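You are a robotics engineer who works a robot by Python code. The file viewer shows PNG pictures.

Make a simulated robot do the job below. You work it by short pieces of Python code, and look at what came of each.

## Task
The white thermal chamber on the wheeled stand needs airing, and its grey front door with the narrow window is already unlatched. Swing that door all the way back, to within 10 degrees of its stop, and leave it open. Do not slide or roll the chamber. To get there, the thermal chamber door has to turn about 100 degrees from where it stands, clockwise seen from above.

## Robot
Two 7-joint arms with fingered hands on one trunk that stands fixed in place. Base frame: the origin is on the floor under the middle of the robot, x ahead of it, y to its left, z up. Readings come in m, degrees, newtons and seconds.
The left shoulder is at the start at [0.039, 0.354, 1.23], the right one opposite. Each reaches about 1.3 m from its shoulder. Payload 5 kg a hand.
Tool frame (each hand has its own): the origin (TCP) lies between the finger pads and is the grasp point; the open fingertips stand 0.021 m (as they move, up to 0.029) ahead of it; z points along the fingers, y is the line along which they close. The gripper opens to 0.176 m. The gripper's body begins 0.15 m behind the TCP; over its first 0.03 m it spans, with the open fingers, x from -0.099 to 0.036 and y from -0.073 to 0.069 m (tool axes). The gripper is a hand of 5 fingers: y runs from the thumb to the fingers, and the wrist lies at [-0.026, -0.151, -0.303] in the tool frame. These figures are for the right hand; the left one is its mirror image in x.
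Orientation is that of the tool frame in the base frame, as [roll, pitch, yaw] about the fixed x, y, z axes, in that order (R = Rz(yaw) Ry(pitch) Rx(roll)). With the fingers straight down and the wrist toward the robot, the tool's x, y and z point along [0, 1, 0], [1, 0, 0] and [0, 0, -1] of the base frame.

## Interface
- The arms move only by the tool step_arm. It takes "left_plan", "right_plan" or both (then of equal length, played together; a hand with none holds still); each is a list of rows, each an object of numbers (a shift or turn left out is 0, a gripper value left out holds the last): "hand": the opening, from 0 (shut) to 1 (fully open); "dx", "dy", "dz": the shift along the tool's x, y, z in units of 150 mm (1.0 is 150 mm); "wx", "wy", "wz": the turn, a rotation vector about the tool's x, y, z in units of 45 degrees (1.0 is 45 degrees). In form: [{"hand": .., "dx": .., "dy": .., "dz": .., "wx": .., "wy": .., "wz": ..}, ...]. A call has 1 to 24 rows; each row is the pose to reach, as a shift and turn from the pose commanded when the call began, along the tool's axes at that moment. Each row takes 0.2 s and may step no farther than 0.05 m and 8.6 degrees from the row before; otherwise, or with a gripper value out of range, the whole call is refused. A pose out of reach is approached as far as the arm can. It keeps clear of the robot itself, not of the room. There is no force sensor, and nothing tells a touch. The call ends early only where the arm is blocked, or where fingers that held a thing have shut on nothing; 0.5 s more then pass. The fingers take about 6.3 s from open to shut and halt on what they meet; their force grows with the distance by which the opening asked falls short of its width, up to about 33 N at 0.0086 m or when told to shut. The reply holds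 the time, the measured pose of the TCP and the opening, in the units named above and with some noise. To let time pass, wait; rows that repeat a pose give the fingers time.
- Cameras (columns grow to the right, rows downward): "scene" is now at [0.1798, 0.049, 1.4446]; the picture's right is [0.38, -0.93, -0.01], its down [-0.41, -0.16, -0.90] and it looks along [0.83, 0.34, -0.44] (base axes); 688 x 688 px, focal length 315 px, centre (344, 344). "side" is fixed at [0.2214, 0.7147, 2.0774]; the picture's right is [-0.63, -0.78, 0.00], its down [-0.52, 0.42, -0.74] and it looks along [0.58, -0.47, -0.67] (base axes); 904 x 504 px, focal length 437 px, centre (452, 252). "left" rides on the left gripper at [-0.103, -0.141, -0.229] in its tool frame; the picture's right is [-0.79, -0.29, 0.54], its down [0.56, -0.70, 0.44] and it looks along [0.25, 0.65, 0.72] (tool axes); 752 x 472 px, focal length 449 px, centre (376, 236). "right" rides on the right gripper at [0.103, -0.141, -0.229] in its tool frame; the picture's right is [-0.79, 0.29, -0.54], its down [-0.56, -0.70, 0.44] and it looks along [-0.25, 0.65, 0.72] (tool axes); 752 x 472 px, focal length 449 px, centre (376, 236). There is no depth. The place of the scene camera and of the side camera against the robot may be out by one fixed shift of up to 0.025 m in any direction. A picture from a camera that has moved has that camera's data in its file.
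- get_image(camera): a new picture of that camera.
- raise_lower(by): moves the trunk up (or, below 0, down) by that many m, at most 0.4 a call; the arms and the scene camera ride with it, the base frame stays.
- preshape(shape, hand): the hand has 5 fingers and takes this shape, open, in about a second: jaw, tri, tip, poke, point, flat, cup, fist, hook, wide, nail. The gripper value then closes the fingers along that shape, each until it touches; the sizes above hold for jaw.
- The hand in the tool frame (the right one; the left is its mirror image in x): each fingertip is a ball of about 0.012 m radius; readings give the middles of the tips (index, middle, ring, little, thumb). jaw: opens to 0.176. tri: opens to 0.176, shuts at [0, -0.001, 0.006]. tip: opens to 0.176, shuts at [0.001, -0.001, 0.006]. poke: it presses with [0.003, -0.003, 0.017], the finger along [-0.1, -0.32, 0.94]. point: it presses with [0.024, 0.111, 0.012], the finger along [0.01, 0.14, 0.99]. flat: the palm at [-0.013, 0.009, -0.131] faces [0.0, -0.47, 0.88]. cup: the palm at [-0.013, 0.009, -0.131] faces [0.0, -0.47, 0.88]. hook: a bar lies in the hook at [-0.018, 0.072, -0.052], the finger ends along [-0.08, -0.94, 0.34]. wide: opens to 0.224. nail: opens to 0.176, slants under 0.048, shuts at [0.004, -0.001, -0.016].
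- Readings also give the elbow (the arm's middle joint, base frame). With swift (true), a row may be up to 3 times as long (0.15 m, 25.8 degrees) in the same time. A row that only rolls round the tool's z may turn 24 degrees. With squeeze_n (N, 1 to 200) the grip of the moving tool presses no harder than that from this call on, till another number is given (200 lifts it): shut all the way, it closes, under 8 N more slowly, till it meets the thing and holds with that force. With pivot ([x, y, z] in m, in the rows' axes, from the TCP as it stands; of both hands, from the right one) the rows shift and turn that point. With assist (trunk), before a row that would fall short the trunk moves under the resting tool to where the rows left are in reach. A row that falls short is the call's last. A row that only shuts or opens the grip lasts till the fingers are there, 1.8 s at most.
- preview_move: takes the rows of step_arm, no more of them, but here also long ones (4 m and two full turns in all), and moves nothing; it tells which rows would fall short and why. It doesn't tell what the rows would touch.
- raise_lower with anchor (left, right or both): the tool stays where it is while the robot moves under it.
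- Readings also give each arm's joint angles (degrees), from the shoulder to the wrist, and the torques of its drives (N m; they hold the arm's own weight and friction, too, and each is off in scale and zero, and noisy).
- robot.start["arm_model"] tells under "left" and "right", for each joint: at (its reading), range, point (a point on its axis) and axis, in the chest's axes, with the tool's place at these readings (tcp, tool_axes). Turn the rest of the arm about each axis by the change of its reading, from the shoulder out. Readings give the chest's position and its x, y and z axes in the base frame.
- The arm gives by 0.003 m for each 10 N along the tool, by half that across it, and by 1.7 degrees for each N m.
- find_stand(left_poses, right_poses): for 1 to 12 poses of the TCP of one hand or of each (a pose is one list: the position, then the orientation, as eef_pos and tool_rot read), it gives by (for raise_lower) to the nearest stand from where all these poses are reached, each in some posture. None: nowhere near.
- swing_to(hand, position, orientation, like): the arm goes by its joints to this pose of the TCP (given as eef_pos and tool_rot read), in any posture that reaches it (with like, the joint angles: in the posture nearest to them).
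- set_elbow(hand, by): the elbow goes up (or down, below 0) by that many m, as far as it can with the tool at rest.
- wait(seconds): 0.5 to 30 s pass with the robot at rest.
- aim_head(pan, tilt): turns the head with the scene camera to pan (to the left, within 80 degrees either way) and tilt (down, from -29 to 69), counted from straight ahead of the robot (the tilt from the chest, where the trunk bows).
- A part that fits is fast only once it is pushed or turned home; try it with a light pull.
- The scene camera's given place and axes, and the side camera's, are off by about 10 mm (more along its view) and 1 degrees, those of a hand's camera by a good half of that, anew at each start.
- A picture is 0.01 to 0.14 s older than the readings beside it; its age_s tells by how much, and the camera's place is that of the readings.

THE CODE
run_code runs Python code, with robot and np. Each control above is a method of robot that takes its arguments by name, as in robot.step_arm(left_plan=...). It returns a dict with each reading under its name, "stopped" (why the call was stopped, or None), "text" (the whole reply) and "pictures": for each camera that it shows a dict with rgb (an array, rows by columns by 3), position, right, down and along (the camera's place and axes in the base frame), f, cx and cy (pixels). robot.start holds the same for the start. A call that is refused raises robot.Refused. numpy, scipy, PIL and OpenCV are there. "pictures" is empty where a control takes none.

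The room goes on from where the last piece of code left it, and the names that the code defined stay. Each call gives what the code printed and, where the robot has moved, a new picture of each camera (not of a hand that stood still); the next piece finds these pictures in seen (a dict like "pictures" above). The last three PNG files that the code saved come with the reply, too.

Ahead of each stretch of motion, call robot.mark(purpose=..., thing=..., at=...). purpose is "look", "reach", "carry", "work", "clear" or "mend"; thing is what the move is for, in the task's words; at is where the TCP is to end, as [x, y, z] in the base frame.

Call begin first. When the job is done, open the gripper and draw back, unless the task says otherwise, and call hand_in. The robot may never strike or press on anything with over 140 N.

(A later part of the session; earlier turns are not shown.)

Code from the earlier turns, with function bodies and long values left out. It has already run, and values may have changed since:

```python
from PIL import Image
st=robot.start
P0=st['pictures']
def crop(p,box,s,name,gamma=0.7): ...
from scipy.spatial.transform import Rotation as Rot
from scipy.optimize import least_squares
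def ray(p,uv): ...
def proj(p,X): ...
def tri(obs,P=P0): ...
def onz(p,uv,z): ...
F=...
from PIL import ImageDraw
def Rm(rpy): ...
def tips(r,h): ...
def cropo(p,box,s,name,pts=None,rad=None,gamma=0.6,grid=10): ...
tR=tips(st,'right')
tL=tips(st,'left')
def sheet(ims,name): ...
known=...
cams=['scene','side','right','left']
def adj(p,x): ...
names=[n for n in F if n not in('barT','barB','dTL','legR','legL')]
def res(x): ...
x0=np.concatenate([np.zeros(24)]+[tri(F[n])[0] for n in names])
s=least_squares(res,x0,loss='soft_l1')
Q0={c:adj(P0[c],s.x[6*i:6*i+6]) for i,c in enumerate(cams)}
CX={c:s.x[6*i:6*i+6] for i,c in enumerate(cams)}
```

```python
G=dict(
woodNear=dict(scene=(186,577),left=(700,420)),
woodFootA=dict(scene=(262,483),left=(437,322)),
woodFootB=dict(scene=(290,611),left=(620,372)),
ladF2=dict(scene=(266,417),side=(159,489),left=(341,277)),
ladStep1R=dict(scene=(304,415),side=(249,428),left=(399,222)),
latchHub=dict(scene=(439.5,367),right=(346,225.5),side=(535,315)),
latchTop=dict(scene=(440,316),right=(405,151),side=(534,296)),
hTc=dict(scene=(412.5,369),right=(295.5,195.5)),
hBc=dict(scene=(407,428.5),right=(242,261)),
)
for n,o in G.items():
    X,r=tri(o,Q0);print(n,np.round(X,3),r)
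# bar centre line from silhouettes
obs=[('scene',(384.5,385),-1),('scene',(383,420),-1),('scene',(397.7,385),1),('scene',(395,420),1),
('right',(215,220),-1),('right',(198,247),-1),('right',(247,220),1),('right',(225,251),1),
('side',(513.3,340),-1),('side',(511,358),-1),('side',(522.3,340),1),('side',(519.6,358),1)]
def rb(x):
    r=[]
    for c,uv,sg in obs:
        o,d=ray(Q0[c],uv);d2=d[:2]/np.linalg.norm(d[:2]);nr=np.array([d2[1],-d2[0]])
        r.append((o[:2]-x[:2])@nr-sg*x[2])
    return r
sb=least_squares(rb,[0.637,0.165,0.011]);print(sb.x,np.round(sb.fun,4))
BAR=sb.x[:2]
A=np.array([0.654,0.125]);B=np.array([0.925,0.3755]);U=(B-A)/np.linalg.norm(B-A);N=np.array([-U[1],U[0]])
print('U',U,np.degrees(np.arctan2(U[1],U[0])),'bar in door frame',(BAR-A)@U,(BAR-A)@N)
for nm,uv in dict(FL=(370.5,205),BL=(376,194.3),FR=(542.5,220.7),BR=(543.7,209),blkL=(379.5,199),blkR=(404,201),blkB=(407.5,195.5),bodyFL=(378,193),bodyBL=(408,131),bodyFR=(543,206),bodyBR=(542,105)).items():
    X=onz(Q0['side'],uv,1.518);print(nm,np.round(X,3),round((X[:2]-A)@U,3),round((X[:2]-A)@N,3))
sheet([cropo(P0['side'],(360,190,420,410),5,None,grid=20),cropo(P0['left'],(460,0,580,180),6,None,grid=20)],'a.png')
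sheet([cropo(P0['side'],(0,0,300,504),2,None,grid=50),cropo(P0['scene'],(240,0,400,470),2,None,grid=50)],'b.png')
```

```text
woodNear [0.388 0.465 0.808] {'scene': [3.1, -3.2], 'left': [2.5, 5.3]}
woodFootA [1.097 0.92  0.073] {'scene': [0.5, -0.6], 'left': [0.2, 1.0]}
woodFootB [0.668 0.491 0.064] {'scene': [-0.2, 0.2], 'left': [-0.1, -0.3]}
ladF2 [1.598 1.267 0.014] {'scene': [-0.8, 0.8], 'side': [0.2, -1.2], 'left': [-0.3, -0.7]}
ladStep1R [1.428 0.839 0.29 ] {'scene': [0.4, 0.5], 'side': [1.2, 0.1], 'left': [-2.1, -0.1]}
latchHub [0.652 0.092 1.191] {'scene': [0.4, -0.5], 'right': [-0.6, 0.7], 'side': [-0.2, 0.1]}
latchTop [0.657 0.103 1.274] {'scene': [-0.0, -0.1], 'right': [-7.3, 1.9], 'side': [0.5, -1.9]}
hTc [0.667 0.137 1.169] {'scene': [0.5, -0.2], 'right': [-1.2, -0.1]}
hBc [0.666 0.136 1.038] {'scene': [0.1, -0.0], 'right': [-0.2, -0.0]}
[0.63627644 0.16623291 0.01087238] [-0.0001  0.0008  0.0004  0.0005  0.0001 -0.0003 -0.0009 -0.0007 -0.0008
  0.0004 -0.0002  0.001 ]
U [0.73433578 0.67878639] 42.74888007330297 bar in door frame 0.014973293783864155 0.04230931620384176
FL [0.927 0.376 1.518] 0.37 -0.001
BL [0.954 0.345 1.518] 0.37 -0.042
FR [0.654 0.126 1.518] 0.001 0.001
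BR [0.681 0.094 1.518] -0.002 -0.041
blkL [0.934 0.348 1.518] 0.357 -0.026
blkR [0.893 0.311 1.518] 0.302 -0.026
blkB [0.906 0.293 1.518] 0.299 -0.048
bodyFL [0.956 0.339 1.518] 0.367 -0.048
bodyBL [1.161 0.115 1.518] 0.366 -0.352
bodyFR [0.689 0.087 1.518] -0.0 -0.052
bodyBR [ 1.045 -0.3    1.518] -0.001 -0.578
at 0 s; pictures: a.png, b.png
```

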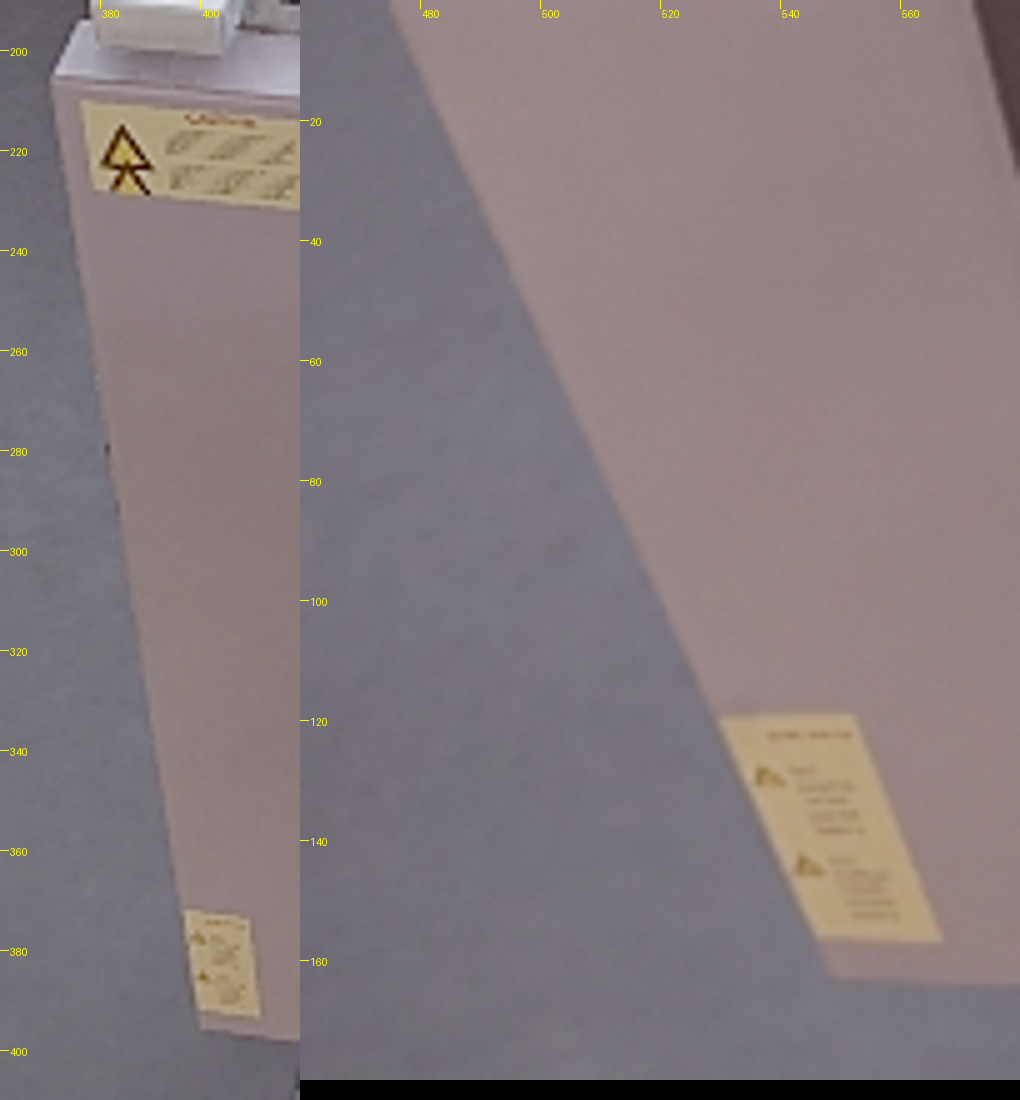

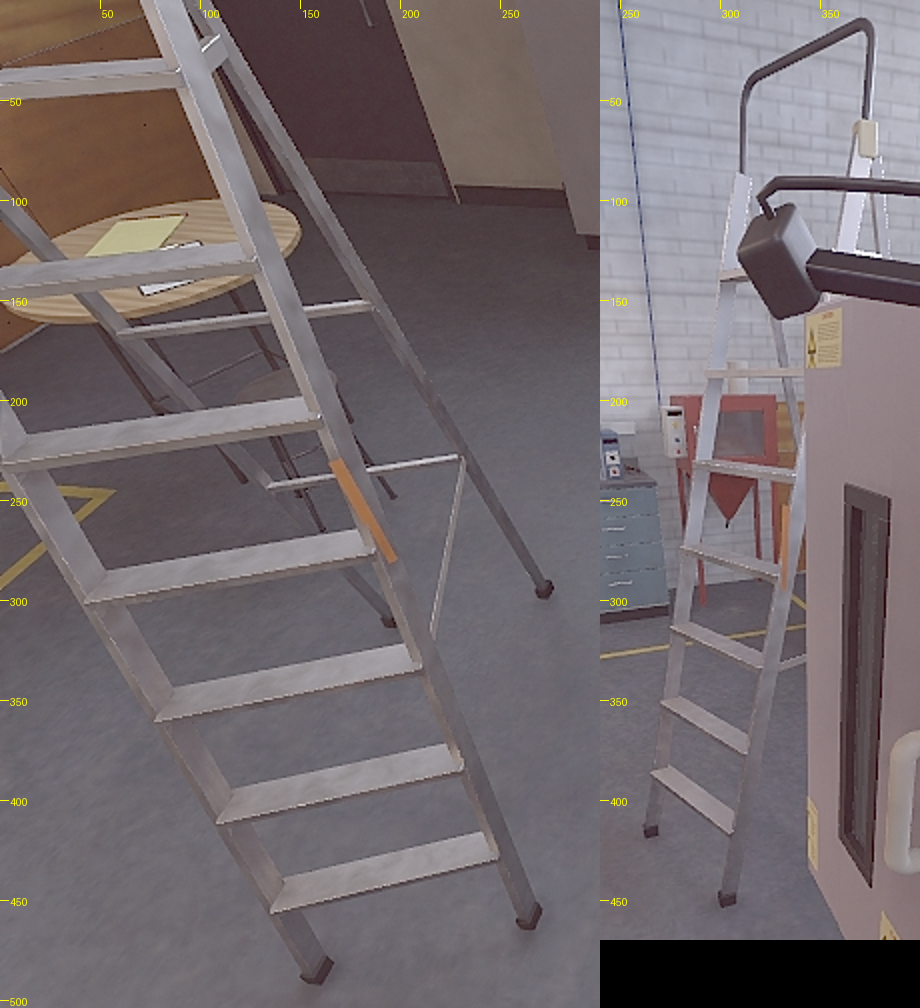

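```python
print('wood far',onz(Q0['scene'],(194,361),0.81),'near',onz(Q0['scene'],(186,577),0.81))
AM=st['arm_model']
def fk_c(h,q):
    m=AM[h];R=np.eye(3);t=np.zeros(3);pts=[]
    for i in range(7):
        p=np.array(m['point'][i]);a=np.array(m['axis'][i]);a=a/np.linalg.norm(a)
        pts.append(R@p+t)
        Ri=Rot.from_rotvec(a*np.radians(q[i]-m['at'][i])).as_matrix()
        t=R@(p-Ri@p)+t;R=R@Ri
    return R@np.array(m['tcp'])+t,R@np.array(m['tool_axes']).T,np.array(pts)
CH={}
for h in('left','right'):
    p,R,_=fk_c(h,st[h+'_joint angles']);Rc=Rot.from_matrix(Rm(st[h+'_tool_rot'])@R.T).as_matrix();tc=np.array(st[h+'_eef_pos'])-Rc@p;CH[h]=(Rc,tc);print(h,np.round(Rot.from_matrix(Rc).as_euler('xyz',degrees=True),2),np.round(tc,4))
def fk(h,q):
    p,R,pts=fk_c(h,q);Rc,tc=CH[h];return Rc@p+tc,Rc@R,pts@Rc.T+tc
for h in('left','right'):print(np.round(fk(h,st[h+'_joint angles'])[2],3),st[h+'_elbow'])
def ik(h,p,R,q0,w=0.0002):
    rg=np.array(AM[h]['range'])
    def f(q):
        pp,RR,_=fk(h,q)
        return np.concatenate([(pp-p)*3,Rot.from_matrix(RR@R.T).as_rotvec(),w*(q-q0),0.001*np.maximum(0,15-np.minimum(q-rg[:,0],rg[:,1]-q))])
    s=least_squares(f,np.clip(q0,rg[:,0]+.1,rg[:,1]-.1),bounds=(rg[:,0],rg[:,1]))
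    return s.x,np.linalg.norm(s.fun[:3])/3,np.degrees(np.linalg.norm(s.fun[3:6]))
def Rz(a):return Rot.from_euler('z',a,degrees=True).as_matrix()
def gripR(head,pitch):
    R0=np.array([[0,0,-1],[0,1,0],[1,0,0.]]).T
    return Rz(head)@Rot.from_euler('y',pitch,degrees=True).as_matrix()@R0
H=A+0.37*U-0.025*N
def swing(p,R,th,H):
    h3=np.r_[H,0];return h3+Rz(-th)@(p-h3),Rz(-th)@R
from scipy.spatial.transform import Slerp
for yo in(20,30,45):
  for pit in(0,20,40):
    R=gripR(-47.25+yo,pit);p=np.r_[BAR,1.12]+R[:,2]*0.005
    q=np.array(st['left_joint angles']);p0=np.array(st['left_eef_pos']);sl=Slerp([0,1],Rot.from_matrix([Rm(st['left_tool_rot']),R]))
    for s_ in np.linspace(0,1,8)[1:]:q,e,er=ik('left',p0+(p-p0)*s_,sl(s_).as_matrix(),q)
    print('yaw',yo,'pitch',pit)
    for th in range(0,101,10):
        q,e,er=ik('left',*swing(p,R,th,H),q)
        if th in(0,50,100):print('  ',th,np.round(q),round(e,3),round(er,1),'elbow',np.round(fk('left',q)[2][3],2),'wrist',np.round(fk('left',q)[2][5],2))
```

```text
wood far [1.00945705 1.09458591 0.81      ] near [0.38120932 0.46466868 0.81      ]
left [0.04 5.91 0.  ] [5.3400e-02 9.0000e-04 1.2294e+00]
right [-0.12  6.02 -0.06] [5.42e-02 3.00e-04 1.23e+00]
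[[ 0.056  0.269  1.229]
 [ 0.056  0.355  1.229]
 [ 0.022  0.499  1.252]
 [-0.032  0.836  1.333]
 [ 0.078  0.8    1.432]
 [ 0.3    0.658  1.601]
 [ 0.333  0.658  1.557]] [-0.0535, 0.8347, 1.3324]
[[ 0.057 -0.268  1.23 ]
 [ 0.056 -0.354  1.23 ]
 [ 0.136 -0.383  1.354]
 [ 0.333 -0.414  1.643]
 [ 0.372 -0.268  1.628]
 [ 0.408  0.029  1.537]
 [ 0.441  0.029  1.493]] [0.3102, -0.4157, 1.6487]
yaw 20 pitch 0
   0 [  35.   26.  -64.  144.  -51. -100.  145.] 0.02 2.6 elbow [0.3  0.54 0.84] wrist [0.32 0.15 1.08]
   50 [-59.  71.  53. 124.   0.  23. 164.] 0.0 0.1 elbow [-0.06  0.84  1.15] wrist [0.39 0.73 1.09]
   100 [-66. 135.   0.  39.  59. 112. 151.] 0.084 12.0 elbow [0.4  0.71 1.31] wrist [0.74 0.98 1.15]
yaw 20 pitch 20
   0 [  88.   37.  -88.  144.   12. -115.  172.] 0.063 3.6 elbow [0.47 0.62 1.18] wrist [0.38 0.17 1.2 ]
   50 [ 47. 111. -58. 127.  16.  18. 151.] 0.0 0.0 elbow [-0.03  0.83  1.35] wrist [0.39 0.72 1.2 ]
   100 [-66. 137.   1.  29.  49. 110. 140.] 0.059 8.6 elbow [0.42 0.69 1.31] wrist [0.77 0.98 1.23]
yaw 20 pitch 40
   0 [ -66.  143.   87.  143.   55. -110.  172.] 0.025 6.1 elbow [0.45 0.63 1.36] wrist [0.37 0.17 1.32]
   50 [-48.  75.  68. 130.  98. -47.  56.] 0.0 0.0 elbow [-0.01  0.85  1.16] wrist [0.4  0.67 1.29]
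   100 [-66. 126.  58.  35. 164. -97. -36.] 0.036 6.9 elbow [0.37 0.74 1.31] wrist [0.78 0.95 1.33]
yaw 30 pitch 0
   0 [  27.   14.  -57.  143.  -62. -100.  132.] 0.0 0.0 elbow [0.26 0.44 0.78] wrist [0.31 0.11 1.09]
   50 [-59.  66.  52. 132.   3.   9. 160.] 0.0 0.1 elbow [-0.1   0.82  1.13] wrist [0.34 0.69 1.09]
   100 [-66. 133.   0.  40.  62. 107. 151.] 0.056 8.5 elbow [0.39 0.72 1.31] wrist [0.72 0.99 1.14]
yaw 30 pitch 20
   0 [  85.   39.  -86.  144.   10. -115.  172.] 0.071 11.0 elbow [0.46 0.64 1.16] wrist [0.38 0.19 1.19]
   50 [ 60. 113. -68. 135.  22.   4. 146.] 0.0 0.0 elbow [-0.07  0.83  1.33] wrist [0.35 0.68 1.2 ]
   100 [  94.   47. -102.   10.   -6.  111.  157.] 0.023 3.3 elbow [0.42 0.69 1.22] wrist [0.77 1.   1.2 ]
yaw 30 pitch 40
   0 [ -66.  146.   89.  138.   60. -115.  172.] 0.046 11.2 elbow [0.47 0.6  1.37] wrist [0.4  0.15 1.34]
   50 [-51.  74.  71. 137.  83. -48.  76.] 0.0 0.0 elbow [-0.03  0.84  1.16] wrist [0.37 0.64 1.29]
   100 [-66. 123.  60.  39. 164. -90. -30.] 0.018 3.7 elbow [0.34 0.76 1.31] wrist [0.76 0.96 1.31]
yaw 45 pitch 0
   0 [  22.   -0.  -55.  133.  -81. -100.  128.] 0.0 0.0 elbow [0.22 0.32 0.76] wrist [0.33 0.03 1.09]
   50 [-50.  58.  44. 143.  -1. -13. 157.] 0.0 0.0 elbow [-0.13  0.79  1.07] wrist [0.3  0.61 1.09]
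   100 [-66. 131.   1.  43.  66. 100. 150.] 0.016 2.6 elbow [0.38 0.73 1.3 ] wrist [0.7  1.   1.11]
yaw 45 pitch 20
   0 [ -66.  141.   85.  141.   44. -115.  172.] 0.107 26.8 elbow [0.45 0.64 1.36] wrist [0.4  0.18 1.31]
   50 [-52.  64.  60. 144.  52. -32. 108.] 0.008 1.3 elbow [-0.1   0.82  1.11] wrist [0.31 0.62 1.2 ]
   100 [  67.   52.  -15.   38.  113. -100.   -0.] 0.0 0.0 elbow [0.35 0.74 1.11] wrist [0.72 1.01 1.2 ]
yaw 45 pitch 40
   0 [ -66.  146.   89.  131.   64. -115.  172.] 0.077 20.1 elbow [0.47 0.6  1.37] wrist [0.45 0.14 1.36]
   50 [-51.  75.  72. 144.  64. -56. 102.] 0.007 1.2 elbow [-0.02  0.85  1.17] wrist [0.34 0.58 1.3 ]
   100 [-64. 114.  62.  52. 160. -76. -20.] 0.0 0.1 elbow [0.28 0.8  1.3 ] wrist [0.71 0.96 1.29]
at 0 s; pictures: none, as the robot has not moved
```

```python
for q4 in(144,140,135,130,40,30,20,10,2):
    q=np.array(st['left_joint angles']);q[3]=q4;pts=fk('left',q)[2];print(q4,round(np.linalg.norm(pts[5]-pts[1]),3),end='; ')
print()
def pose(p,R):return [float(v) for v in list(p)+list(Rot.from_matrix(R).as_euler('xyz',degrees=True))]
import time
for pit,y0,y1 in[(45,0,40),(45,20,40),(45,35,35),(60,0,25),(60,20,20),(30,0,45),(0,0,50)]:
    ps=[]
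    for th in(0,10,20,30,45,60,80,100):
        R=gripR(-47.25+y0+(y1-y0)*max(0,th-30)/70,pit);ps.append(pose(*swing(np.r_[BAR,1.115],R,th,H)))
    t=time.time();r=robot.find_stand(left_poses=ps);print(pit,y0,y1,r['text'],round(time.time()-t,1))
```

```text
144 0.368; 140 0.399; 135 0.437; 130 0.474; 40 0.927; 30 0.946; 20 0.958; 10 0.963; 2 0.961; 
45 0 40 by: None 0.2
45 20 40 by: None 0.1
45 35 35 by: None 0.2
60 0 25 by: None 0.1
60 20 20 by: None 0.1
30 0 45 by: None 0.2
solution.py:74: UserWarning: Gimbal lock detected. Setting third angle to zero since it is not possible to uniquely determine all angles.
0 0 50 by: None 0.2
at 0 s; pictures: scene, side
```

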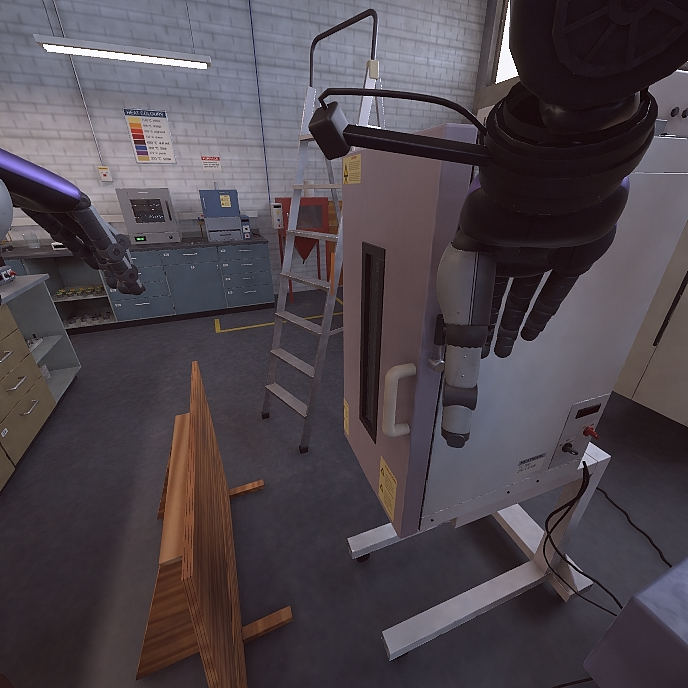

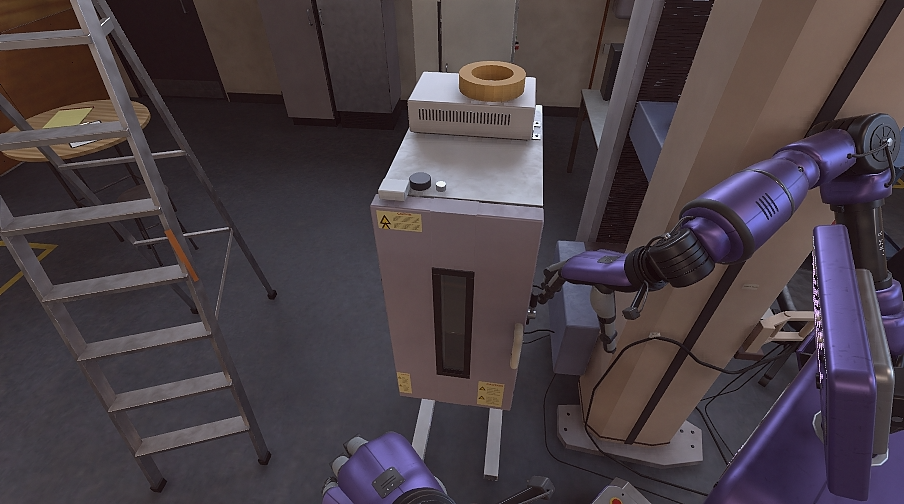

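```python
import warnings;warnings.filterwarnings('ignore')
for pit in(10,30,45,60):
  for yo in(-20,0,20,40,60):
    out=[]
    for th in(0,10,20,30,45,60,80,90,100):
        R=gripR(-47.25+yo,pit);r=robot.find_stand(left_poses=[pose(*swing(np.r_[BAR,1.115],R,th,H))]);out.append(r.get('by'))
    print(pit,yo,out)
print(r.keys())
```

```text
10 -20 [0.1, 0.0, 0.0, 0.0, 0.0, -0.2, None, None, None]
10 0 [0.2, 0.2, 0.1, 0.0, 0.0, 0.0, None, None, None]
10 20 [0.1, 0.2, 0.2, 0.2, 0.0, 0.0, -0.2, None, None]
10 40 [0.0, 0.2, 0.2, 0.2, 0.1, 0.0, 0.0, -0.1, None]
10 60 [0.0, 0.0, 0.2, 0.2, 0.2, 0.0, 0.0, 0.0, -0.1]
30 -20 [0.1, 0.0, 0.0, 0.0, 0.0, 0.0, None, None, None]
30 0 [0.2, -0.3, 0.2, 0.0, 0.0, 0.0, -0.1, None, None]
30 20 [-0.2, -0.3, 0.3, 0.2, 0.0, 0.0, 0.0, None, None]
30 40 [0.1, 0.2, 0.3, 0.3, -0.2, 0.0, 0.0, 0.0, None]
30 60 [0.1, 0.1, 0.2, 0.3, 0.3, 0.0, 0.0, 0.0, 0.0]
45 -20 [0.0, 0.0, 0.0, 0.0, 0.0, 0.0, None, None, None]
45 0 [-0.1, -0.2, -0.2, 0.0, 0.0, 0.0, 0.0, None, None]
45 20 [0.0, -0.2, -0.2, -0.2, 0.0, 0.0, 0.0, 0.0, None]
45 40 [0.0, 0.0, -0.2, -0.3, -0.1, 0.0, 0.0, 0.0, None]
45 60 [0.3, 0.0, -0.1, -0.2, -0.2, 0.0, 0.0, 0.0, 0.0]
60 -20 [0.0, 0.0, 0.0, 0.0, 0.0, 0.0, 0.0, None, None]
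60 0 [0.0, 0.0, 0.0, 0.0, 0.0, 0.0, 0.0, None, None]
60 20 [0.0, 0.0, -0.1, -0.1, 0.0, 0.0, 0.0, 0.0, None]
60 40 [0.3, 0.0, 0.0, -0.1, 0.0, 0.0, 0.0, 0.0, 0.0]
60 60 [0.3, -0.2, 0.0, 0.0, -0.1, 0.0, 0.0, 0.0, 0.0]
dict_keys(['stopped', 'text', 'by', 'pictures'])
at 0 s; pictures: scene, side
```

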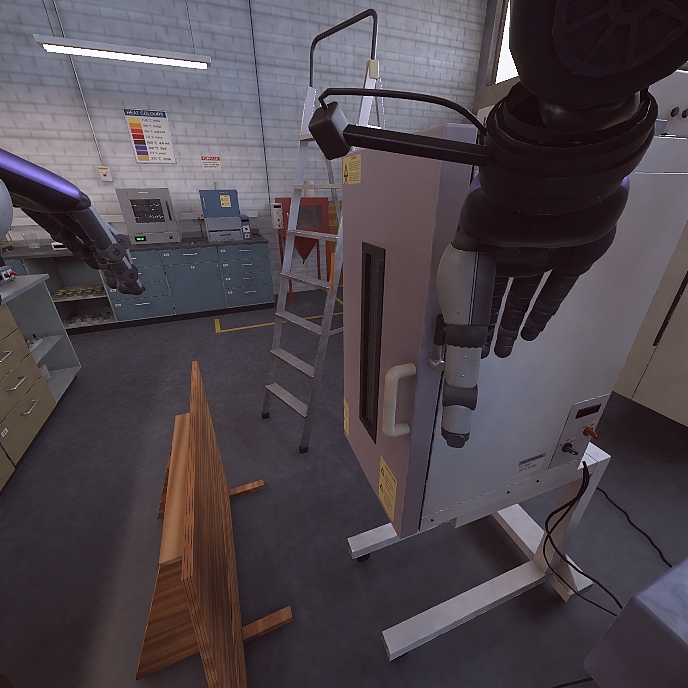

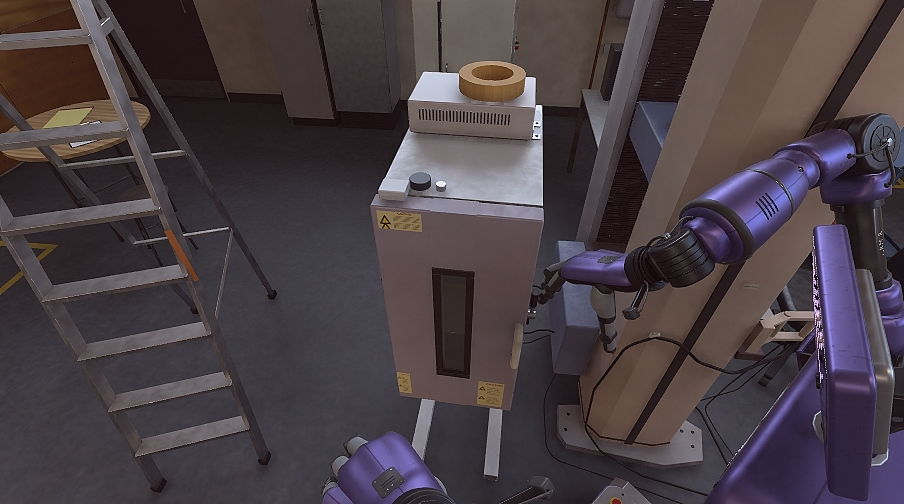

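```python
for nm,uv in dict(pl1=(558,406),pl2=(560,445),pl3=(600,462),pl4=(690,465),pl5=(703,455),pl6=(701,430),col1=(582,425),col2=(605,440),col3=(655,446),col4=(680,428)).items():
    print(nm,np.round(onz(Q0['side'],uv,0.03),2))
for o in[dict(side=(566,326),scene=(634,597)),dict(side=(553,372),scene=(584,665)),dict(side=(553,372),right=(340,437))]:
    print(tri(o,Q0))
sh=fk('left',st['left_joint angles'])[2][1]
for pit in(55,60):
  print('pitch',pit)
  for yo in(-10,-5,0,5,10,20,30,40,45,50):
    out=[]
    for th in(0,10,20,30,40,50,60,80,90,96,100):
        R=gripR(-47.25+yo,pit);hd=Rz(-47.25+yo)[:,0];p,R=swing(np.r_[BAR,1.12]+0.009*hd,R,th,H);w=p+R@[0.026,-0.151,-0.303];out.append(round(np.linalg.norm(w-sh),3))
    print(yo,np.array(out))
# overlay candidate park for right hand
pts=[np.array([x,y,z]) for x,y in[(0.5,-0.2),(0.63,-0.3),(0.38,-0.3)] for z in np.arange(0,1.5,0.1)]
cropo(Q0['side'],(450,0,904,504),2,'a.png',pts,grid=50)
```

```text
pl1 [ 0.75 -0.39  0.03]
pl2 [ 0.61 -0.25  0.03]
pl3 [ 0.44 -0.33  0.03]
pl4 [ 0.18 -0.64  0.03]
pl5 [ 0.16 -0.72  0.03]
pl6 [ 0.23 -0.83  0.03]
col1 [ 0.61 -0.41  0.03]
col2 [ 0.49 -0.43  0.03]
col3 [ 0.33 -0.59  0.03]
col4 [ 0.3  -0.76  0.03]
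(array([ 0.83211867, -0.41015195,  0.56920108]), {'side': [-0.0, 0.1], 'scene': [0.1, -0.0]})
(array([ 0.83187911, -0.40816553,  0.21193057]), {'side': [0.0, 0.3], 'scene': [0.4, -0.4]})
(array([ 0.8377396 , -0.41859717,  0.19696824]), {'side': [0.0, 0.1], 'right': [0.1, -0.1]})
pitch 55
-10 [0.391 0.363 0.375 0.422 0.493 0.579 0.671 0.858 0.947 0.999 1.032]
-5 [0.392 0.356 0.36  0.403 0.473 0.559 0.652 0.842 0.934 0.987 1.021]
0 [0.396 0.352 0.348 0.385 0.453 0.539 0.633 0.826 0.92  0.974 1.009]
5 [0.403 0.351 0.338 0.369 0.434 0.519 0.613 0.809 0.905 0.96  0.996]
10 [0.412 0.352 0.33  0.354 0.415 0.498 0.593 0.792 0.889 0.945 0.981]
20 [0.438 0.364 0.323 0.329 0.38  0.459 0.552 0.754 0.854 0.912 0.95 ]
30 [0.47  0.386 0.329 0.315 0.35  0.421 0.512 0.714 0.816 0.876 0.915]
40 [0.506 0.416 0.346 0.312 0.329 0.388 0.474 0.673 0.776 0.837 0.876]
45 [0.526 0.433 0.358 0.316 0.322 0.374 0.455 0.653 0.756 0.817 0.857]
50 [0.546 0.451 0.372 0.322 0.318 0.362 0.438 0.632 0.735 0.796 0.836]
pitch 60
-10 [0.412 0.378 0.381 0.42  0.485 0.566 0.655 0.839 0.928 0.98  1.013]
-5 [0.415 0.373 0.369 0.403 0.467 0.548 0.638 0.824 0.915 0.968 1.002]
0 [0.42  0.371 0.36  0.388 0.449 0.529 0.619 0.809 0.901 0.955 0.99 ]
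5 [0.428 0.372 0.352 0.374 0.431 0.51  0.601 0.792 0.887 0.941 0.977]
10 [0.437 0.375 0.347 0.362 0.414 0.491 0.582 0.775 0.871 0.927 0.963]
20 [0.462 0.389 0.345 0.343 0.384 0.456 0.544 0.739 0.837 0.895 0.932]
30 [0.493 0.411 0.353 0.334 0.36  0.423 0.507 0.702 0.801 0.86  0.898]
40 [0.528 0.44  0.371 0.335 0.344 0.395 0.473 0.663 0.763 0.823 0.861]
45 [0.546 0.456 0.383 0.34  0.34  0.384 0.457 0.645 0.744 0.804 0.843]
50 [0.565 0.474 0.397 0.347 0.338 0.374 0.443 0.626 0.725 0.784 0.824]
at 0 s; pictures: a.png
```

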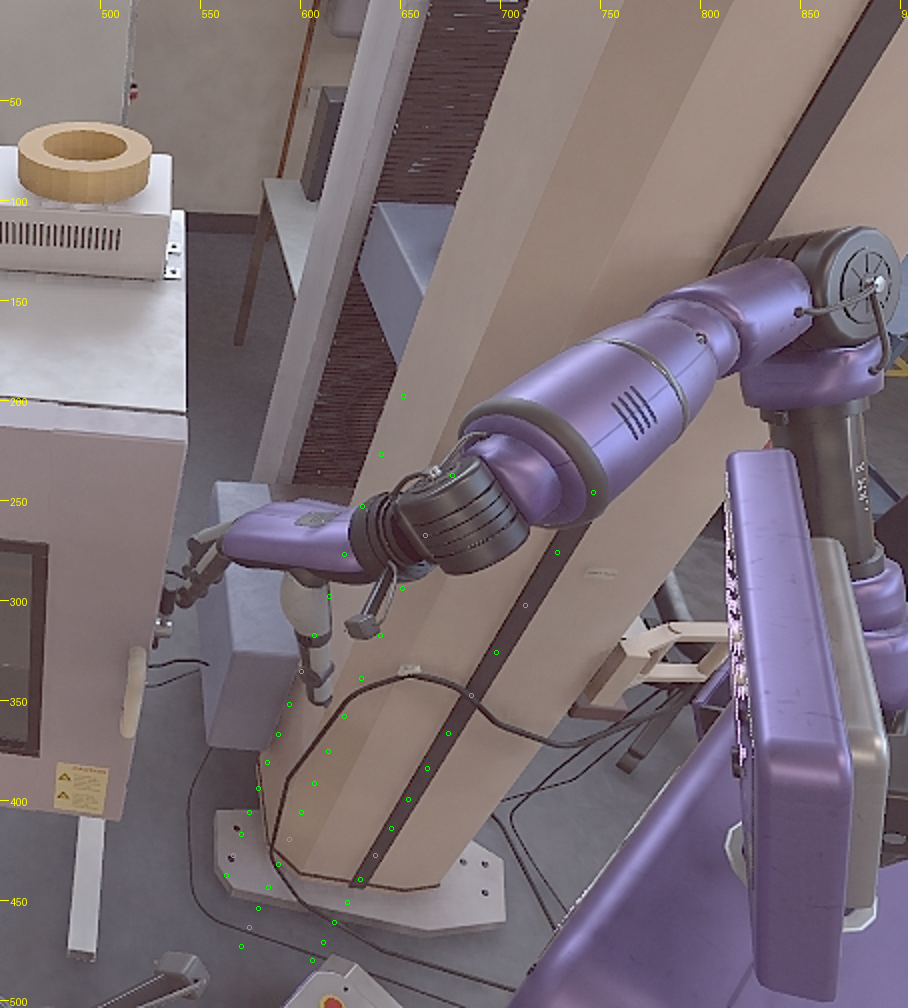

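```python
def ik_e(h,p,R,q0,ez):
    rg=np.array(AM[h]['range'])+np.array([-25,25])
    def f(q):
        pp,RR,pts=fk(h,q)
        return np.concatenate([(pp-p)*3,Rot.from_matrix(RR@R.T).as_rotvec(),[pts[3][2]-ez],1e-5*(q-q0)])
    s=least_squares(f,np.clip(q0,rg[:,0]+.1,rg[:,1]-.1),bounds=(rg[:,0],rg[:,1]))
    return s.x,np.linalg.norm(s.fun[:7])
def sm(x):x=np.clip(x,0,1);return x*x*(3-2*x)
def psi(th,p0=-3,p1=34):return p0+(p1-p0)*np.clip((th-28)/70,0,1)
ZG=1.12;DG=0.005
def grip_pose(th,H,pit=65,ps=None,bar=None):
    yo=psi(th) if ps is None else ps
    R=gripR(-47.25+yo,pit);hd=Rz(-47.25+yo)[:,0]
    return swing(np.r_[BAR if bar is None else bar,ZG]+DG*hd,R,th,H)
for pit in(65,):
  for ez in(1.1,1.2,1.3,1.4,1.5):
    q=np.array([90,45,-80,135,50,-90,130.]);print('elbow z',ez)
    for th in(0,10,20,30,40,50,60,70,80,90,100):
        q,e=ik_e('left',*grip_pose(th,H,pit),q,ez);print('  ',th,np.round(q),round(e,3),np.round(fk('left',q)[2][3],2))
```

```text
elbow z 1.1
   0 [  76.   25.  -46.  135.   45. -134.  116.] 0.0 [0.5  0.54 1.1 ]
   10 [  73.   37.  -39.  141.   55. -124.  108.] 0.0 [0.45 0.64 1.1 ]
   20 [  66.   51.  -29.  143.   65. -109.   95.] 0.0 [0.36 0.73 1.1 ]
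   30 [ 54.  63. -15. 140.  74. -96.  78.] 0.0 [0.26 0.79 1.1 ]
   40 [ 39.  69.  -1. 135.  81. -88.  64.] 0.0 [0.19 0.82 1.1 ]
   50 [ 28.  71.  10. 128.  87. -85.  49.] 0.0 [0.15 0.83 1.1 ]
   60 [ 27.  71.  11. 118.  91. -84.  35.] 0.0 [0.15 0.83 1.1 ]
   70 [ 35.  70.   5. 107.  94. -87.  23.] 0.0 [0.17 0.82 1.1 ]
   80 [ 47.  66.  -4.  94.  94. -92.  11.] 0.0 [0.22 0.81 1.1 ]
   90 [ 59.  58.  -8.  79.  88. -99.  -1.] 0.0 [0.29 0.78 1.1 ]
   100 [  72.   36.   14.   60.   52. -119.  -21.] 0.006 [0.44 0.66 1.11]
elbow z 1.2
   0 [  89.   33.  -60.  135.   57. -122.  128.] 0.0 [0.49 0.6  1.2 ]
   10 [  87.   47.  -55.  141.   63. -110.  117.] 0.0 [0.42 0.7  1.2 ]
   20 [ 83.  63. -50. 143.  70. -95. 101.] 0.0 [0.31 0.79 1.2 ]
   30 [ 73.  76. -40. 140.  78. -81.  82.] 0.0 [0.2  0.83 1.2 ]
   40 [ 48.  83. -16. 135.  86. -73.  65.] 0.0 [0.13 0.85 1.2 ]
   50 [ 12.  85.  17. 128.  93. -70.  49.] 0.0 [0.1  0.85 1.2 ]
   60 [  9.  85.  19. 118. 100. -69.  34.] 0.0 [0.09 0.85 1.2 ]
   70 [ 38.  84. -10. 107. 105. -72.  20.] 0.0 [0.12 0.85 1.2 ]
   80 [ 65.  80. -36.  94. 108. -76.   8.] 0.0 [0.16 0.84 1.2 ]
   90 [ 77.  73. -47.  79. 109. -82.  -3.] 0.0 [0.23 0.82 1.2 ]
   100 [ 83.  62. -46.  60. 104. -91. -15.] 0.0 [0.32 0.78 1.2 ]
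elbow z 1.3
   0 [ 104.   38.  -75.  135.   65. -110.  136.] 0.0 [0.46 0.64 1.3 ]
   10 [106.  52. -76. 141.  68. -98. 123.] 0.0 [0.38 0.73 1.3 ]
   20 [113.  68. -83. 143.  73. -81. 105.] 0.0 [0.26 0.8  1.3 ]
   30 [ 136.   80. -108.  140.   81.  -67.   84.] 0.0 [0.16 0.84 1.3 ]
   40 [ 188.   83. -163.  135.   90.  -59.   66.] 0.0 [0.09 0.85 1.3 ]
   50 [ 195.   85. -171.  126.   98.  -60.   49.] 0.042 [0.08 0.85 1.29]
   60 [ 194.   85. -172.  116.  106.  -61.   32.] 0.045 [0.08 0.85 1.28]
   70 [ 189.   83. -172.  107.  116.  -59.   15.] 0.002 [0.09 0.85 1.3 ]
   80 [ 152.   81. -137.   94.  123.  -63.    2.] 0.0 [0.13 0.84 1.3 ]
   90 [ 127.   76. -112.   79.  127.  -69.  -10.] 0.0 [0.2  0.83 1.3 ]
   100 [ 114.   66. -100.   60.  130.  -77.  -23.] 0.0 [0.28 0.8  1.3 ]
elbow z 1.4
   0 [120.  40. -92. 135.  71. -97. 141.] 0.0 [0.43 0.64 1.4 ]
   10 [127.  53. -99. 141.  72. -84. 128.] 0.0 [0.34 0.73 1.4 ]
   20 [ 146.   66. -119.  143.   75.  -68.  109.] 0.0 [0.22 0.8  1.4 ]
   30 [ 176.   71. -153.  140.   84.  -53.   86.] 0.0 [0.12 0.82 1.4 ]
   40 [ 192.   73. -172.  135.   94.  -49.   66.] 0.027 [0.07 0.83 1.39]
   50 [ 192.   76. -172.  125.  103.  -53.   48.] 0.083 [0.08 0.84 1.36]
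   60 [ 189.   77. -172.  115.  113.  -55.   29.] 0.092 [0.08 0.84 1.35]
   70 [ 184.   75. -172.  104.  125.  -54.   10.] 0.058 [0.1  0.84 1.36]
   80 [ 175.   69. -171.   94.  140.  -53.   -9.] 0.0 [0.12 0.82 1.4 ]
   90 [ 156.   66. -157.   79.  149.  -59.  -22.] 0.0 [0.19 0.81 1.4 ]
   100 [ 139.   58. -148.   60.  159.  -69.  -35.] 0.0 [0.28 0.77 1.4 ]
elbow z 1.5
   0 [ 137.   37. -110.  135.   76.  -83.  145.] 0.0 [0.38 0.63 1.5 ]
   10 [ 148.   48. -121.  141.   74.  -71.  132.] 0.0 [0.29 0.71 1.5 ]
   20 [ 167.   56. -144.  143.   76.  -54.  114.] 0.0 [0.18 0.76 1.5 ]
   30 [ 186.   58. -169.  140.   86.  -39.   88.] 0.0 [0.09 0.77 1.5 ]
   40 [ 189.   64. -172.  134.   97.  -43.   67.] 0.079 [0.08 0.8  1.45]
   50 [ 188.   69. -172.  124.  107.  -48.   47.] 0.138 [0.08 0.82 1.42]
   60 [ 185.   70. -172.  114.  118.  -51.   26.] 0.152 [0.09 0.82 1.4 ]
   70 [ 180.   69. -172.  103.  131.  -52.    7.] 0.126 [0.11 0.82 1.41]
   80 [ 171.   65. -172.   91.  147.  -52.  -13.] 0.079 [0.14 0.8  1.43]
   90 [ 160.   57. -172.   78.  165.  -56.  -32.] 0.039 [0.21 0.77 1.46]
   100 [ 145.   48. -172.   60.  182.  -66.  -47.] 0.037 [0.3  0.72 1.46]
at 0 s; pictures: none, as the robot has not moved
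```

```python
COL=np.array([[0.85,-0.40],[0.60,-0.38],[0.48,-0.40],[0.325,-0.555],[0.295,-0.73],[0.5,-1.2],[1.2,-0.9]])
CHB=np.array([A,B,B-0.6*N,A-0.6*N])
def dpoly(p,P):
    d=[]
    for a,b in zip(P,np.roll(P,-1,0)):
        t=np.clip((p[:2]-a)@(b-a)/((b-a)@(b-a)),0,1);d.append(np.linalg.norm(p[:2]-a-t*(b-a)))
    return min(d)
HP=np.array([[0.011,0.1,0.006],[-0.075,0.1,-0.03],[0,-0.1,0],[0.02,0.11,-0.06],[-0.085,0.11,-0.07],[0.025,0.06,-0.12],[0.02,-0.08,-0.12],[0.103,-0.141,-0.229],[-0.026,-0.151,-0.303]])
def hp(h,p,R):return p+(HP*([1,1,1] if h=='right' else [-1,1,1]))@R.T
DG=0.004;ZG=1.122
def psi(th,p0=-5,p1=34):return p0+(p1-p0)*np.clip((th-28)/70,0,1)
pg,Rg=grip_pose(0,H)
LP=np.concatenate([hp('left',pg,Rg),hp('left',pg-0.1*Rg[:,2],Rg),hp('left',*grip_pose(10,H))])
qr0=np.array(st['right_joint angles']);rg=np.array(AM['right']['range'])
def clr(q):
    p,R,pts=fk('right',q);X=hp('right',p,R)
    arm=[pts[3]*(1-t)+pts[5]*t for t in(0,.25,.5,.75,1)]+[pts[4]]
    return dict(left=np.min(np.linalg.norm(X[:,None]-LP[None],axis=2)),armcol=min(dpoly(a,COL) for a in arm),handcol=min(dpoly(a,COL) for a in X),chb=min(dpoly(a,CHB) for a in X),head=min(np.linalg.norm(a-[0.12,0,1.47]) for a in list(X)+arm))
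def f(q):
    c=clr(q)
    return np.r_[(q-qr0)*0.0004,max(0,0.2-c['left']),max(0,0.18-c['armcol']),max(0,0.12-c['handcol']),max(0,0.1-c['chb']),max(0,0.3-c['head'])]
s=least_squares(f,qr0+[8,15,0,0,0,0,0],bounds=(rg[:,0]+5,rg[:,1]-5));qr1=s.x
print(np.round(qr1-qr0,1))
for t in(0,.05,.1,.2,.4,.6,.8,1):
    q=qr0+(qr1-qr0)*t;p,R,pts=fk('right',q);print(t,np.round(p,3),np.round(pose(p,R)[3:]),'elb',np.round(pts[3],2),{k:round(v,3) for k,v in clr(q).items()})
def rows(p0,R0,poses,hands=None):
    out=[]
    for i,(p,R) in enumerate(poses):
        d=R0.T@(p-p0)/0.15;w=np.degrees(Rot.from_matrix(R0.T@R).as_rotvec())/45
        r=dict(dx=d[0],dy=d[1],dz=d[2],wx=w[0],wy=w[1],wz=w[2])
        if hands is not None:r['hand']=hands[i] if hasattr(hands,'__len__') else hands
        out.append({k:float(v) for k,v in r.items()})
    return out
pl0=np.array(st['left_eef_pos']);Rl0=Rm(st['left_tool_rot']);pr0=np.array(st['right_eef_pos']);Rr0=Rm(st['right_tool_rot'])
ppre=pg+np.r_[N*0.06,0.05]
poses=[(pl0,Rl0),(ppre,Rg),(pg,Rg)]+[grip_pose(t,H) for t in range(5,101,5)]
pr1,Rr1,_=fk('right',qr1)
r=robot.preview_move(left_plan=rows(pl0,Rl0,poses),right_plan=rows(pr0,Rr0,[(pr1,Rr1)]*len(poses)));print(r['text']);print([k for k in r])
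```

```text
[12.4 53.7 35.9  4.5  4.9  9.8 -0.9]
0 [0.558 0.056 1.234] [180.   0.  90.] elb [ 0.33 -0.41  1.64] {'left': np.float64(0.051), 'armcol': np.float64(0.094), 'handcol': np.float64(0.355), 'chb': np.float64(0.023), 'head': np.float64(0.296)}
0.05 [0.555 0.057 1.264] [179.  -3.  90.] elb [ 0.33 -0.44  1.64] {'left': np.float64(0.054), 'armcol': np.float64(0.083), 'handcol': np.float64(0.353), 'chb': np.float64(0.027), 'head': np.float64(0.296)}
0.1 [0.55  0.057 1.294] [178.  -7.  91.] elb [ 0.32 -0.46  1.64] {'left': np.float64(0.073), 'armcol': np.float64(0.073), 'handcol': np.float64(0.35), 'chb': np.float64(0.033), 'head': np.float64(0.297)}
0.2 [0.539 0.053 1.356] [176. -13.  92.] elb [ 0.3  -0.5   1.64] {'left': np.float64(0.086), 'armcol': np.float64(0.053), 'handcol': np.float64(0.339), 'chb': np.float64(0.05), 'head': np.float64(0.305)}
0.4 [0.505 0.025 1.482] [170. -26.  97.] elb [ 0.26 -0.59  1.62] {'left': np.float64(0.13), 'armcol': np.float64(0.056), 'handcol': np.float64(0.302), 'chb': np.float64(0.094), 'head': np.float64(0.287)}
0.6 [ 0.454 -0.028  1.602] [160. -37. 105.] elb [ 0.22 -0.67  1.58] {'left': np.float64(0.215), 'armcol': np.float64(0.086), 'handcol': np.float64(0.248), 'chb': np.float64(0.17), 'head': np.float64(0.262)}
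0.8 [ 0.385 -0.104  1.706] [144. -46. 117.] elb [ 0.17 -0.74  1.53] {'left': np.float64(0.354), 'armcol': np.float64(0.122), 'handcol': np.float64(0.184), 'chb': np.float64(0.28), 'head': np.float64(0.281)}
1 [ 0.297 -0.197  1.785] [123. -50. 134.] elb [ 0.13 -0.79  1.46] {'left': np.float64(0.495), 'armcol': np.float64(0.177), 'handcol': np.float64(0.12), 'chb': np.float64(0.419), 'head': np.float64(0.336)}
right hand would fall short: row 1, 2, 3, 4, 5, 6, 7, 8, 9, 10, 11, 12, 13, 14, 15, 16, 17, 18, 19, 20, 21, 22, 23 (row 1: the arm would meet the robot's body; short by 0.428 m and 45.0 degrees; another posture of the arm reaches the last pose; with assist the robot looks for a place from which the rows are in reach)
left fingertips at the last pose, as now bent (base frame): [[0.891, 0.638, 1.122], [0.902, 0.662, 1.109], [0.914, 0.689, 1.103], [0.927, 0.725, 1.12], [0.711, 0.727, 1.119]]
right fingertips at the last pose, as now bent (base frame): [[0.375, -0.194, 1.846], [0.389, -0.207, 1.823], [0.401, -0.226, 1.804], [0.401, -0.267, 1.793], [0.211, -0.187, 1.729]]
['stopped', 'text', 'right hand would fall short', 'left fingertips at the last pose, as now bent (base frame)', 'right fingertips at the last pose, as now bent (base frame)', 'pictures']
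at 0 s; pictures: scene, side
```

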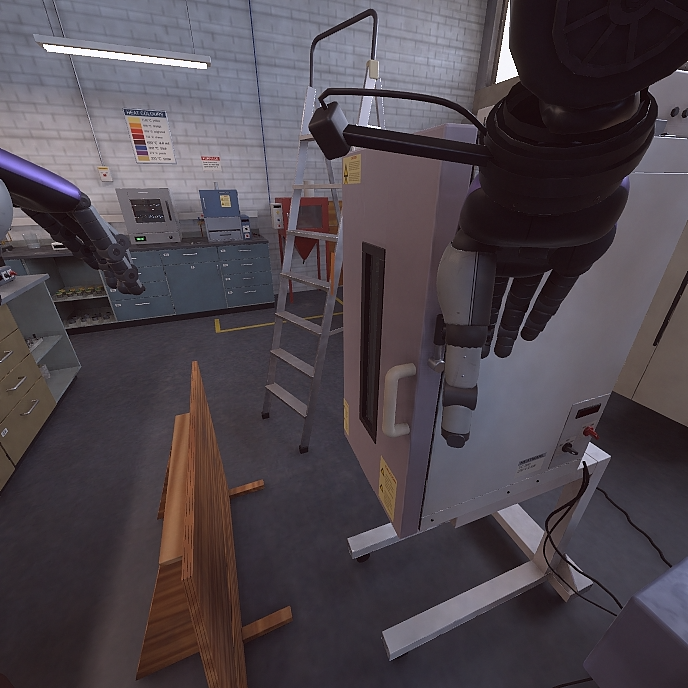

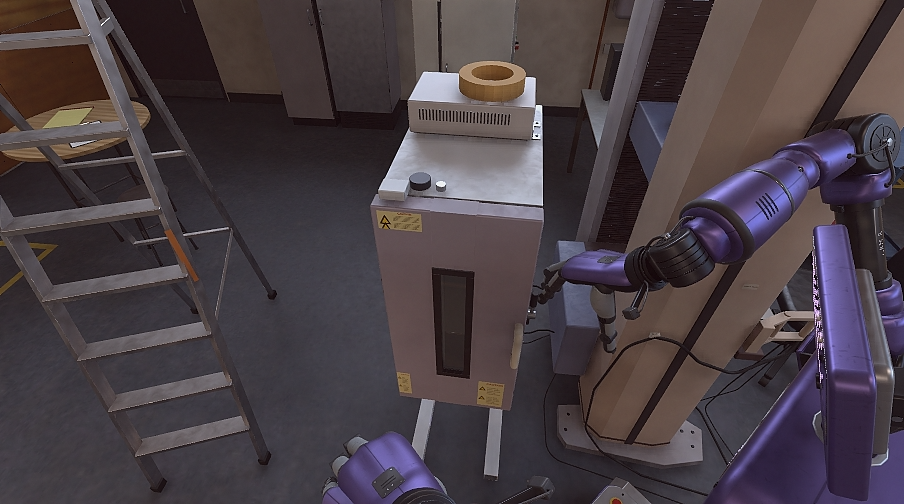

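```python
def f(q):
    c=clr(q);c2=clr(qr0+(q-qr0)*0.5);c3=clr(qr0+(q-qr0)*0.2)
    return np.r_[(q-qr0)*0.0004,max(0,0.19-c['left']),max(0,0.17-c['armcol']),max(0,0.14-c['handcol']),max(0,0.1-c['chb']),max(0,0.3-c['head']),3*max(0,0.13-c2['armcol']),3*max(0,0.045-c3['chb'])]
for d0 in([10,-8,0,15,0,0,0],[10,-8,-15,15,0,0,0],[10,0,10,0,0,-20,0],[10,-5,0,0,0,-30,0]):
    s=least_squares(f,qr0+d0,bounds=(rg[:,0]+6,rg[:,1]-6));q=s.x
    p,R,pts=fk('right',q);print(np.round(q-qr0,1),round(s.cost,5),np.round(p,3),np.round(pose(p,R)[3:]),'elb',np.round(pts[3],2),'wr',np.round(pts[5],2),{k:round(float(v),3) for k,v in clr(q).items()})
# same orientation, straight line, smallest joint change
for tgt in([0.53,-0.17,1.30],[0.50,-0.15,1.40],[0.48,-0.05,1.50],[0.5,-0.1,1.48]):
    q=qr0.copy()
    for t in np.linspace(0,1,6)[1:]:q,e,er=ik('right',pr0+(np.array(tgt)-pr0)*t,Rr0,q)
    p,R,pts=fk('right',q);print(tgt,np.round(q-qr0,1),round(e,4),'elb',np.round(pts[3],2),{k:round(float(v),3) for k,v in clr(q).items()})
```

```text
[  9.9  -6.  -26.8  19.    0.6  10.3 -13.1] 0.00012 [ 0.524 -0.197  1.063] [-170.   30.   97.] elb [ 0.27 -0.37  1.68] wr [ 0.41 -0.07  1.36] {'left': 0.188, 'armcol': 0.168, 'handcol': 0.139, 'chb': 0.196, 'head': 0.298}
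[  0.8 -13.6 -24.1  18.2   0.2   4.6  -4.8] 9e-05 [ 0.489 -0.185  0.991] [-165.   35.   97.] elb [ 0.34 -0.3   1.64] wr [ 0.4  -0.02  1.28] {'left': 0.189, 'armcol': 0.169, 'handcol': 0.149, 'chb': 0.214, 'head': 0.298}
[ 11.2   1.7  13.5  -7.    1.7 -26.3   1.5] 0.00205 [4.870e-01 1.000e-03 1.453e+00] [165.   3.  78.] elb [ 0.24 -0.43  1.69] wr [0.26 0.03 1.71] {'left': 0.146, 'armcol': 0.152, 'handcol': 0.286, 'chb': 0.136, 'head': 0.277}
[ 10.8   1.2  10.3  -8.9   3.1 -31.3 -11.1] 0.00153 [ 0.495 -0.051  1.443] [168.  16.  79.] elb [ 0.24 -0.42  1.69] wr [0.3  0.04 1.7 ] {'left': 0.154, 'armcol': 0.151, 'handcol': 0.255, 'chb': 0.147, 'head': 0.285}
[0.53, -0.17, 1.3] [  2.6  28.6   3.6  12.6   1.  -10.2 -13.7] 0.0 elb [ 0.27 -0.64  1.58] {'left': 0.221, 'armcol': 0.038, 'handcol': 0.128, 'chb': 0.197, 'head': 0.283}
[0.5, -0.15, 1.4] [  2.6  25.3  13.6   3.    6.5 -20.4 -16.9] 0.0 elb [ 0.27 -0.62  1.6 ] {'left': 0.232, 'armcol': 0.044, 'handcol': 0.145, 'chb': 0.205, 'head': 0.291}
[0.48, -0.05, 1.5] [  3.3  11.3  20.7 -14.3   8.6 -28.2 -17.3] 0.0 elb [ 0.29 -0.51  1.65] {'left': 0.175, 'armcol': 0.059, 'handcol': 0.245, 'chb': 0.152, 'head': 0.266}
[0.5, -0.1, 1.48] [  2.7  17.1  18.2  -9.8   7.7 -26.3 -19.6] 0.0 elb [ 0.28 -0.56  1.63] {'left': 0.21, 'armcol': 0.041, 'handcol': 0.195, 'chb': 0.171, 'head': 0.297}
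at 0 s; pictures: none, as the robot has not moved
```

```python
print([np.round(onz(Q0['side'],uv,1.55),2) for uv in[(818,228),(845,228),(830,375),(868,375)]])
def f(q):
    c=clr(q);c2=clr(qr0+(q-qr0)*0.5);c3=clr(qr0+(q-qr0)*0.2);p,R,pts=fk('right',q)
    return np.r_[(q-qr0)*0.0004,max(0,0.21-c['left']),max(0,0.15-c['armcol']),max(0,0.14-c['handcol']),max(0,0.1-c['chb']),max(0,0.29-c['head']),3*max(0,0.12-c2['armcol']),3*max(0,0.045-c3['chb']),0.5*max(0,pts[5][1]+0.11)]
s=least_squares(f,qr0+[10,0,-10,20,0,0,0],bounds=(rg[:,0]+6,rg[:,1]-6));qr1=s.x;print(np.round(qr1,1),np.round(qr1-qr0,1))
for t in(0,.05,.1,.2,.4,.6,.8,1):
    q=qr0+(qr1-qr0)*t;p,R,pts=fk('right',q);print(t,np.round(p,3),np.round(pose(p,R)[3:]),'elb',np.round(pts[3],2),'wr',np.round(pts[5],2),'cam',np.round(hp('right',p,R)[7],2),{k:round(float(v),3) for k,v in clr(q).items()})
```

```text
[array([ 0.28, -0.23,  1.55]), array([ 0.25, -0.27,  1.55]), array([0.15, 0.11, 1.55]), array([0.11, 0.07, 1.55])]
[ 164.     9.8 -131.5  135.4   99.1  -59.1   93. ] [ 11.4  -1.2 -25.8  24.2  -6.1  13.3  -2.1]
0 [0.558 0.056 1.234] [180.   0.  90.] elb [ 0.33 -0.41  1.64] wr [0.41 0.03 1.54] cam [0.42 0.16 1.46] {'left': 0.051, 'armcol': 0.094, 'handcol': 0.355, 'chb': 0.023, 'head': 0.296}
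0.05 [0.559 0.046 1.223] [180.   1.  90.] elb [ 0.33 -0.41  1.65] wr [0.41 0.03 1.53] cam [0.42 0.15 1.45] {'left': 0.057, 'armcol': 0.097, 'handcol': 0.348, 'chb': 0.028, 'head': 0.293}
0.1 [0.559 0.036 1.213] [180.   2.  90.] elb [ 0.33 -0.41  1.65] wr [0.41 0.02 1.52] cam [0.42 0.15 1.44] {'left': 0.065, 'armcol': 0.1, 'handcol': 0.34, 'chb': 0.034, 'head': 0.291}
0.2 [0.559 0.016 1.193] [179.   5.  91.] elb [ 0.32 -0.41  1.65] wr [0.41 0.01 1.5 ] cam [0.41 0.14 1.41] {'left': 0.062, 'armcol': 0.105, 'handcol': 0.323, 'chb': 0.046, 'head': 0.286}
0.4 [ 0.556 -0.03   1.155] [179.  10.  91.] elb [ 0.3  -0.41  1.66] wr [ 0.4  -0.01  1.46] cam [0.41 0.11 1.36] {'left': 0.089, 'armcol': 0.116, 'handcol': 0.286, 'chb': 0.075, 'head': 0.282}
0.6 [ 0.549 -0.08   1.121] [-180.   14.   92.] elb [ 0.29 -0.41  1.67] wr [ 0.4  -0.04  1.42] cam [0.4  0.07 1.32] {'left': 0.128, 'armcol': 0.127, 'handcol': 0.242, 'chb': 0.11, 'head': 0.283}
0.8 [ 0.538 -0.132  1.091] [-178.   18.   93.] elb [ 0.27 -0.41  1.68] wr [ 0.39 -0.07  1.39] cam [0.4  0.03 1.28] {'left': 0.167, 'armcol': 0.138, 'handcol': 0.192, 'chb': 0.151, 'head': 0.287}
1 [ 0.52  -0.187  1.065] [-177.   22.   93.] elb [ 0.26 -0.41  1.68] wr [ 0.38 -0.1   1.36] cam [ 0.38 -0.01  1.25] {'left': 0.21, 'armcol': 0.149, 'handcol': 0.14, 'chb': 0.198, 'head': 0.295}
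at 0 s; pictures: none, as the robot has not moved
```

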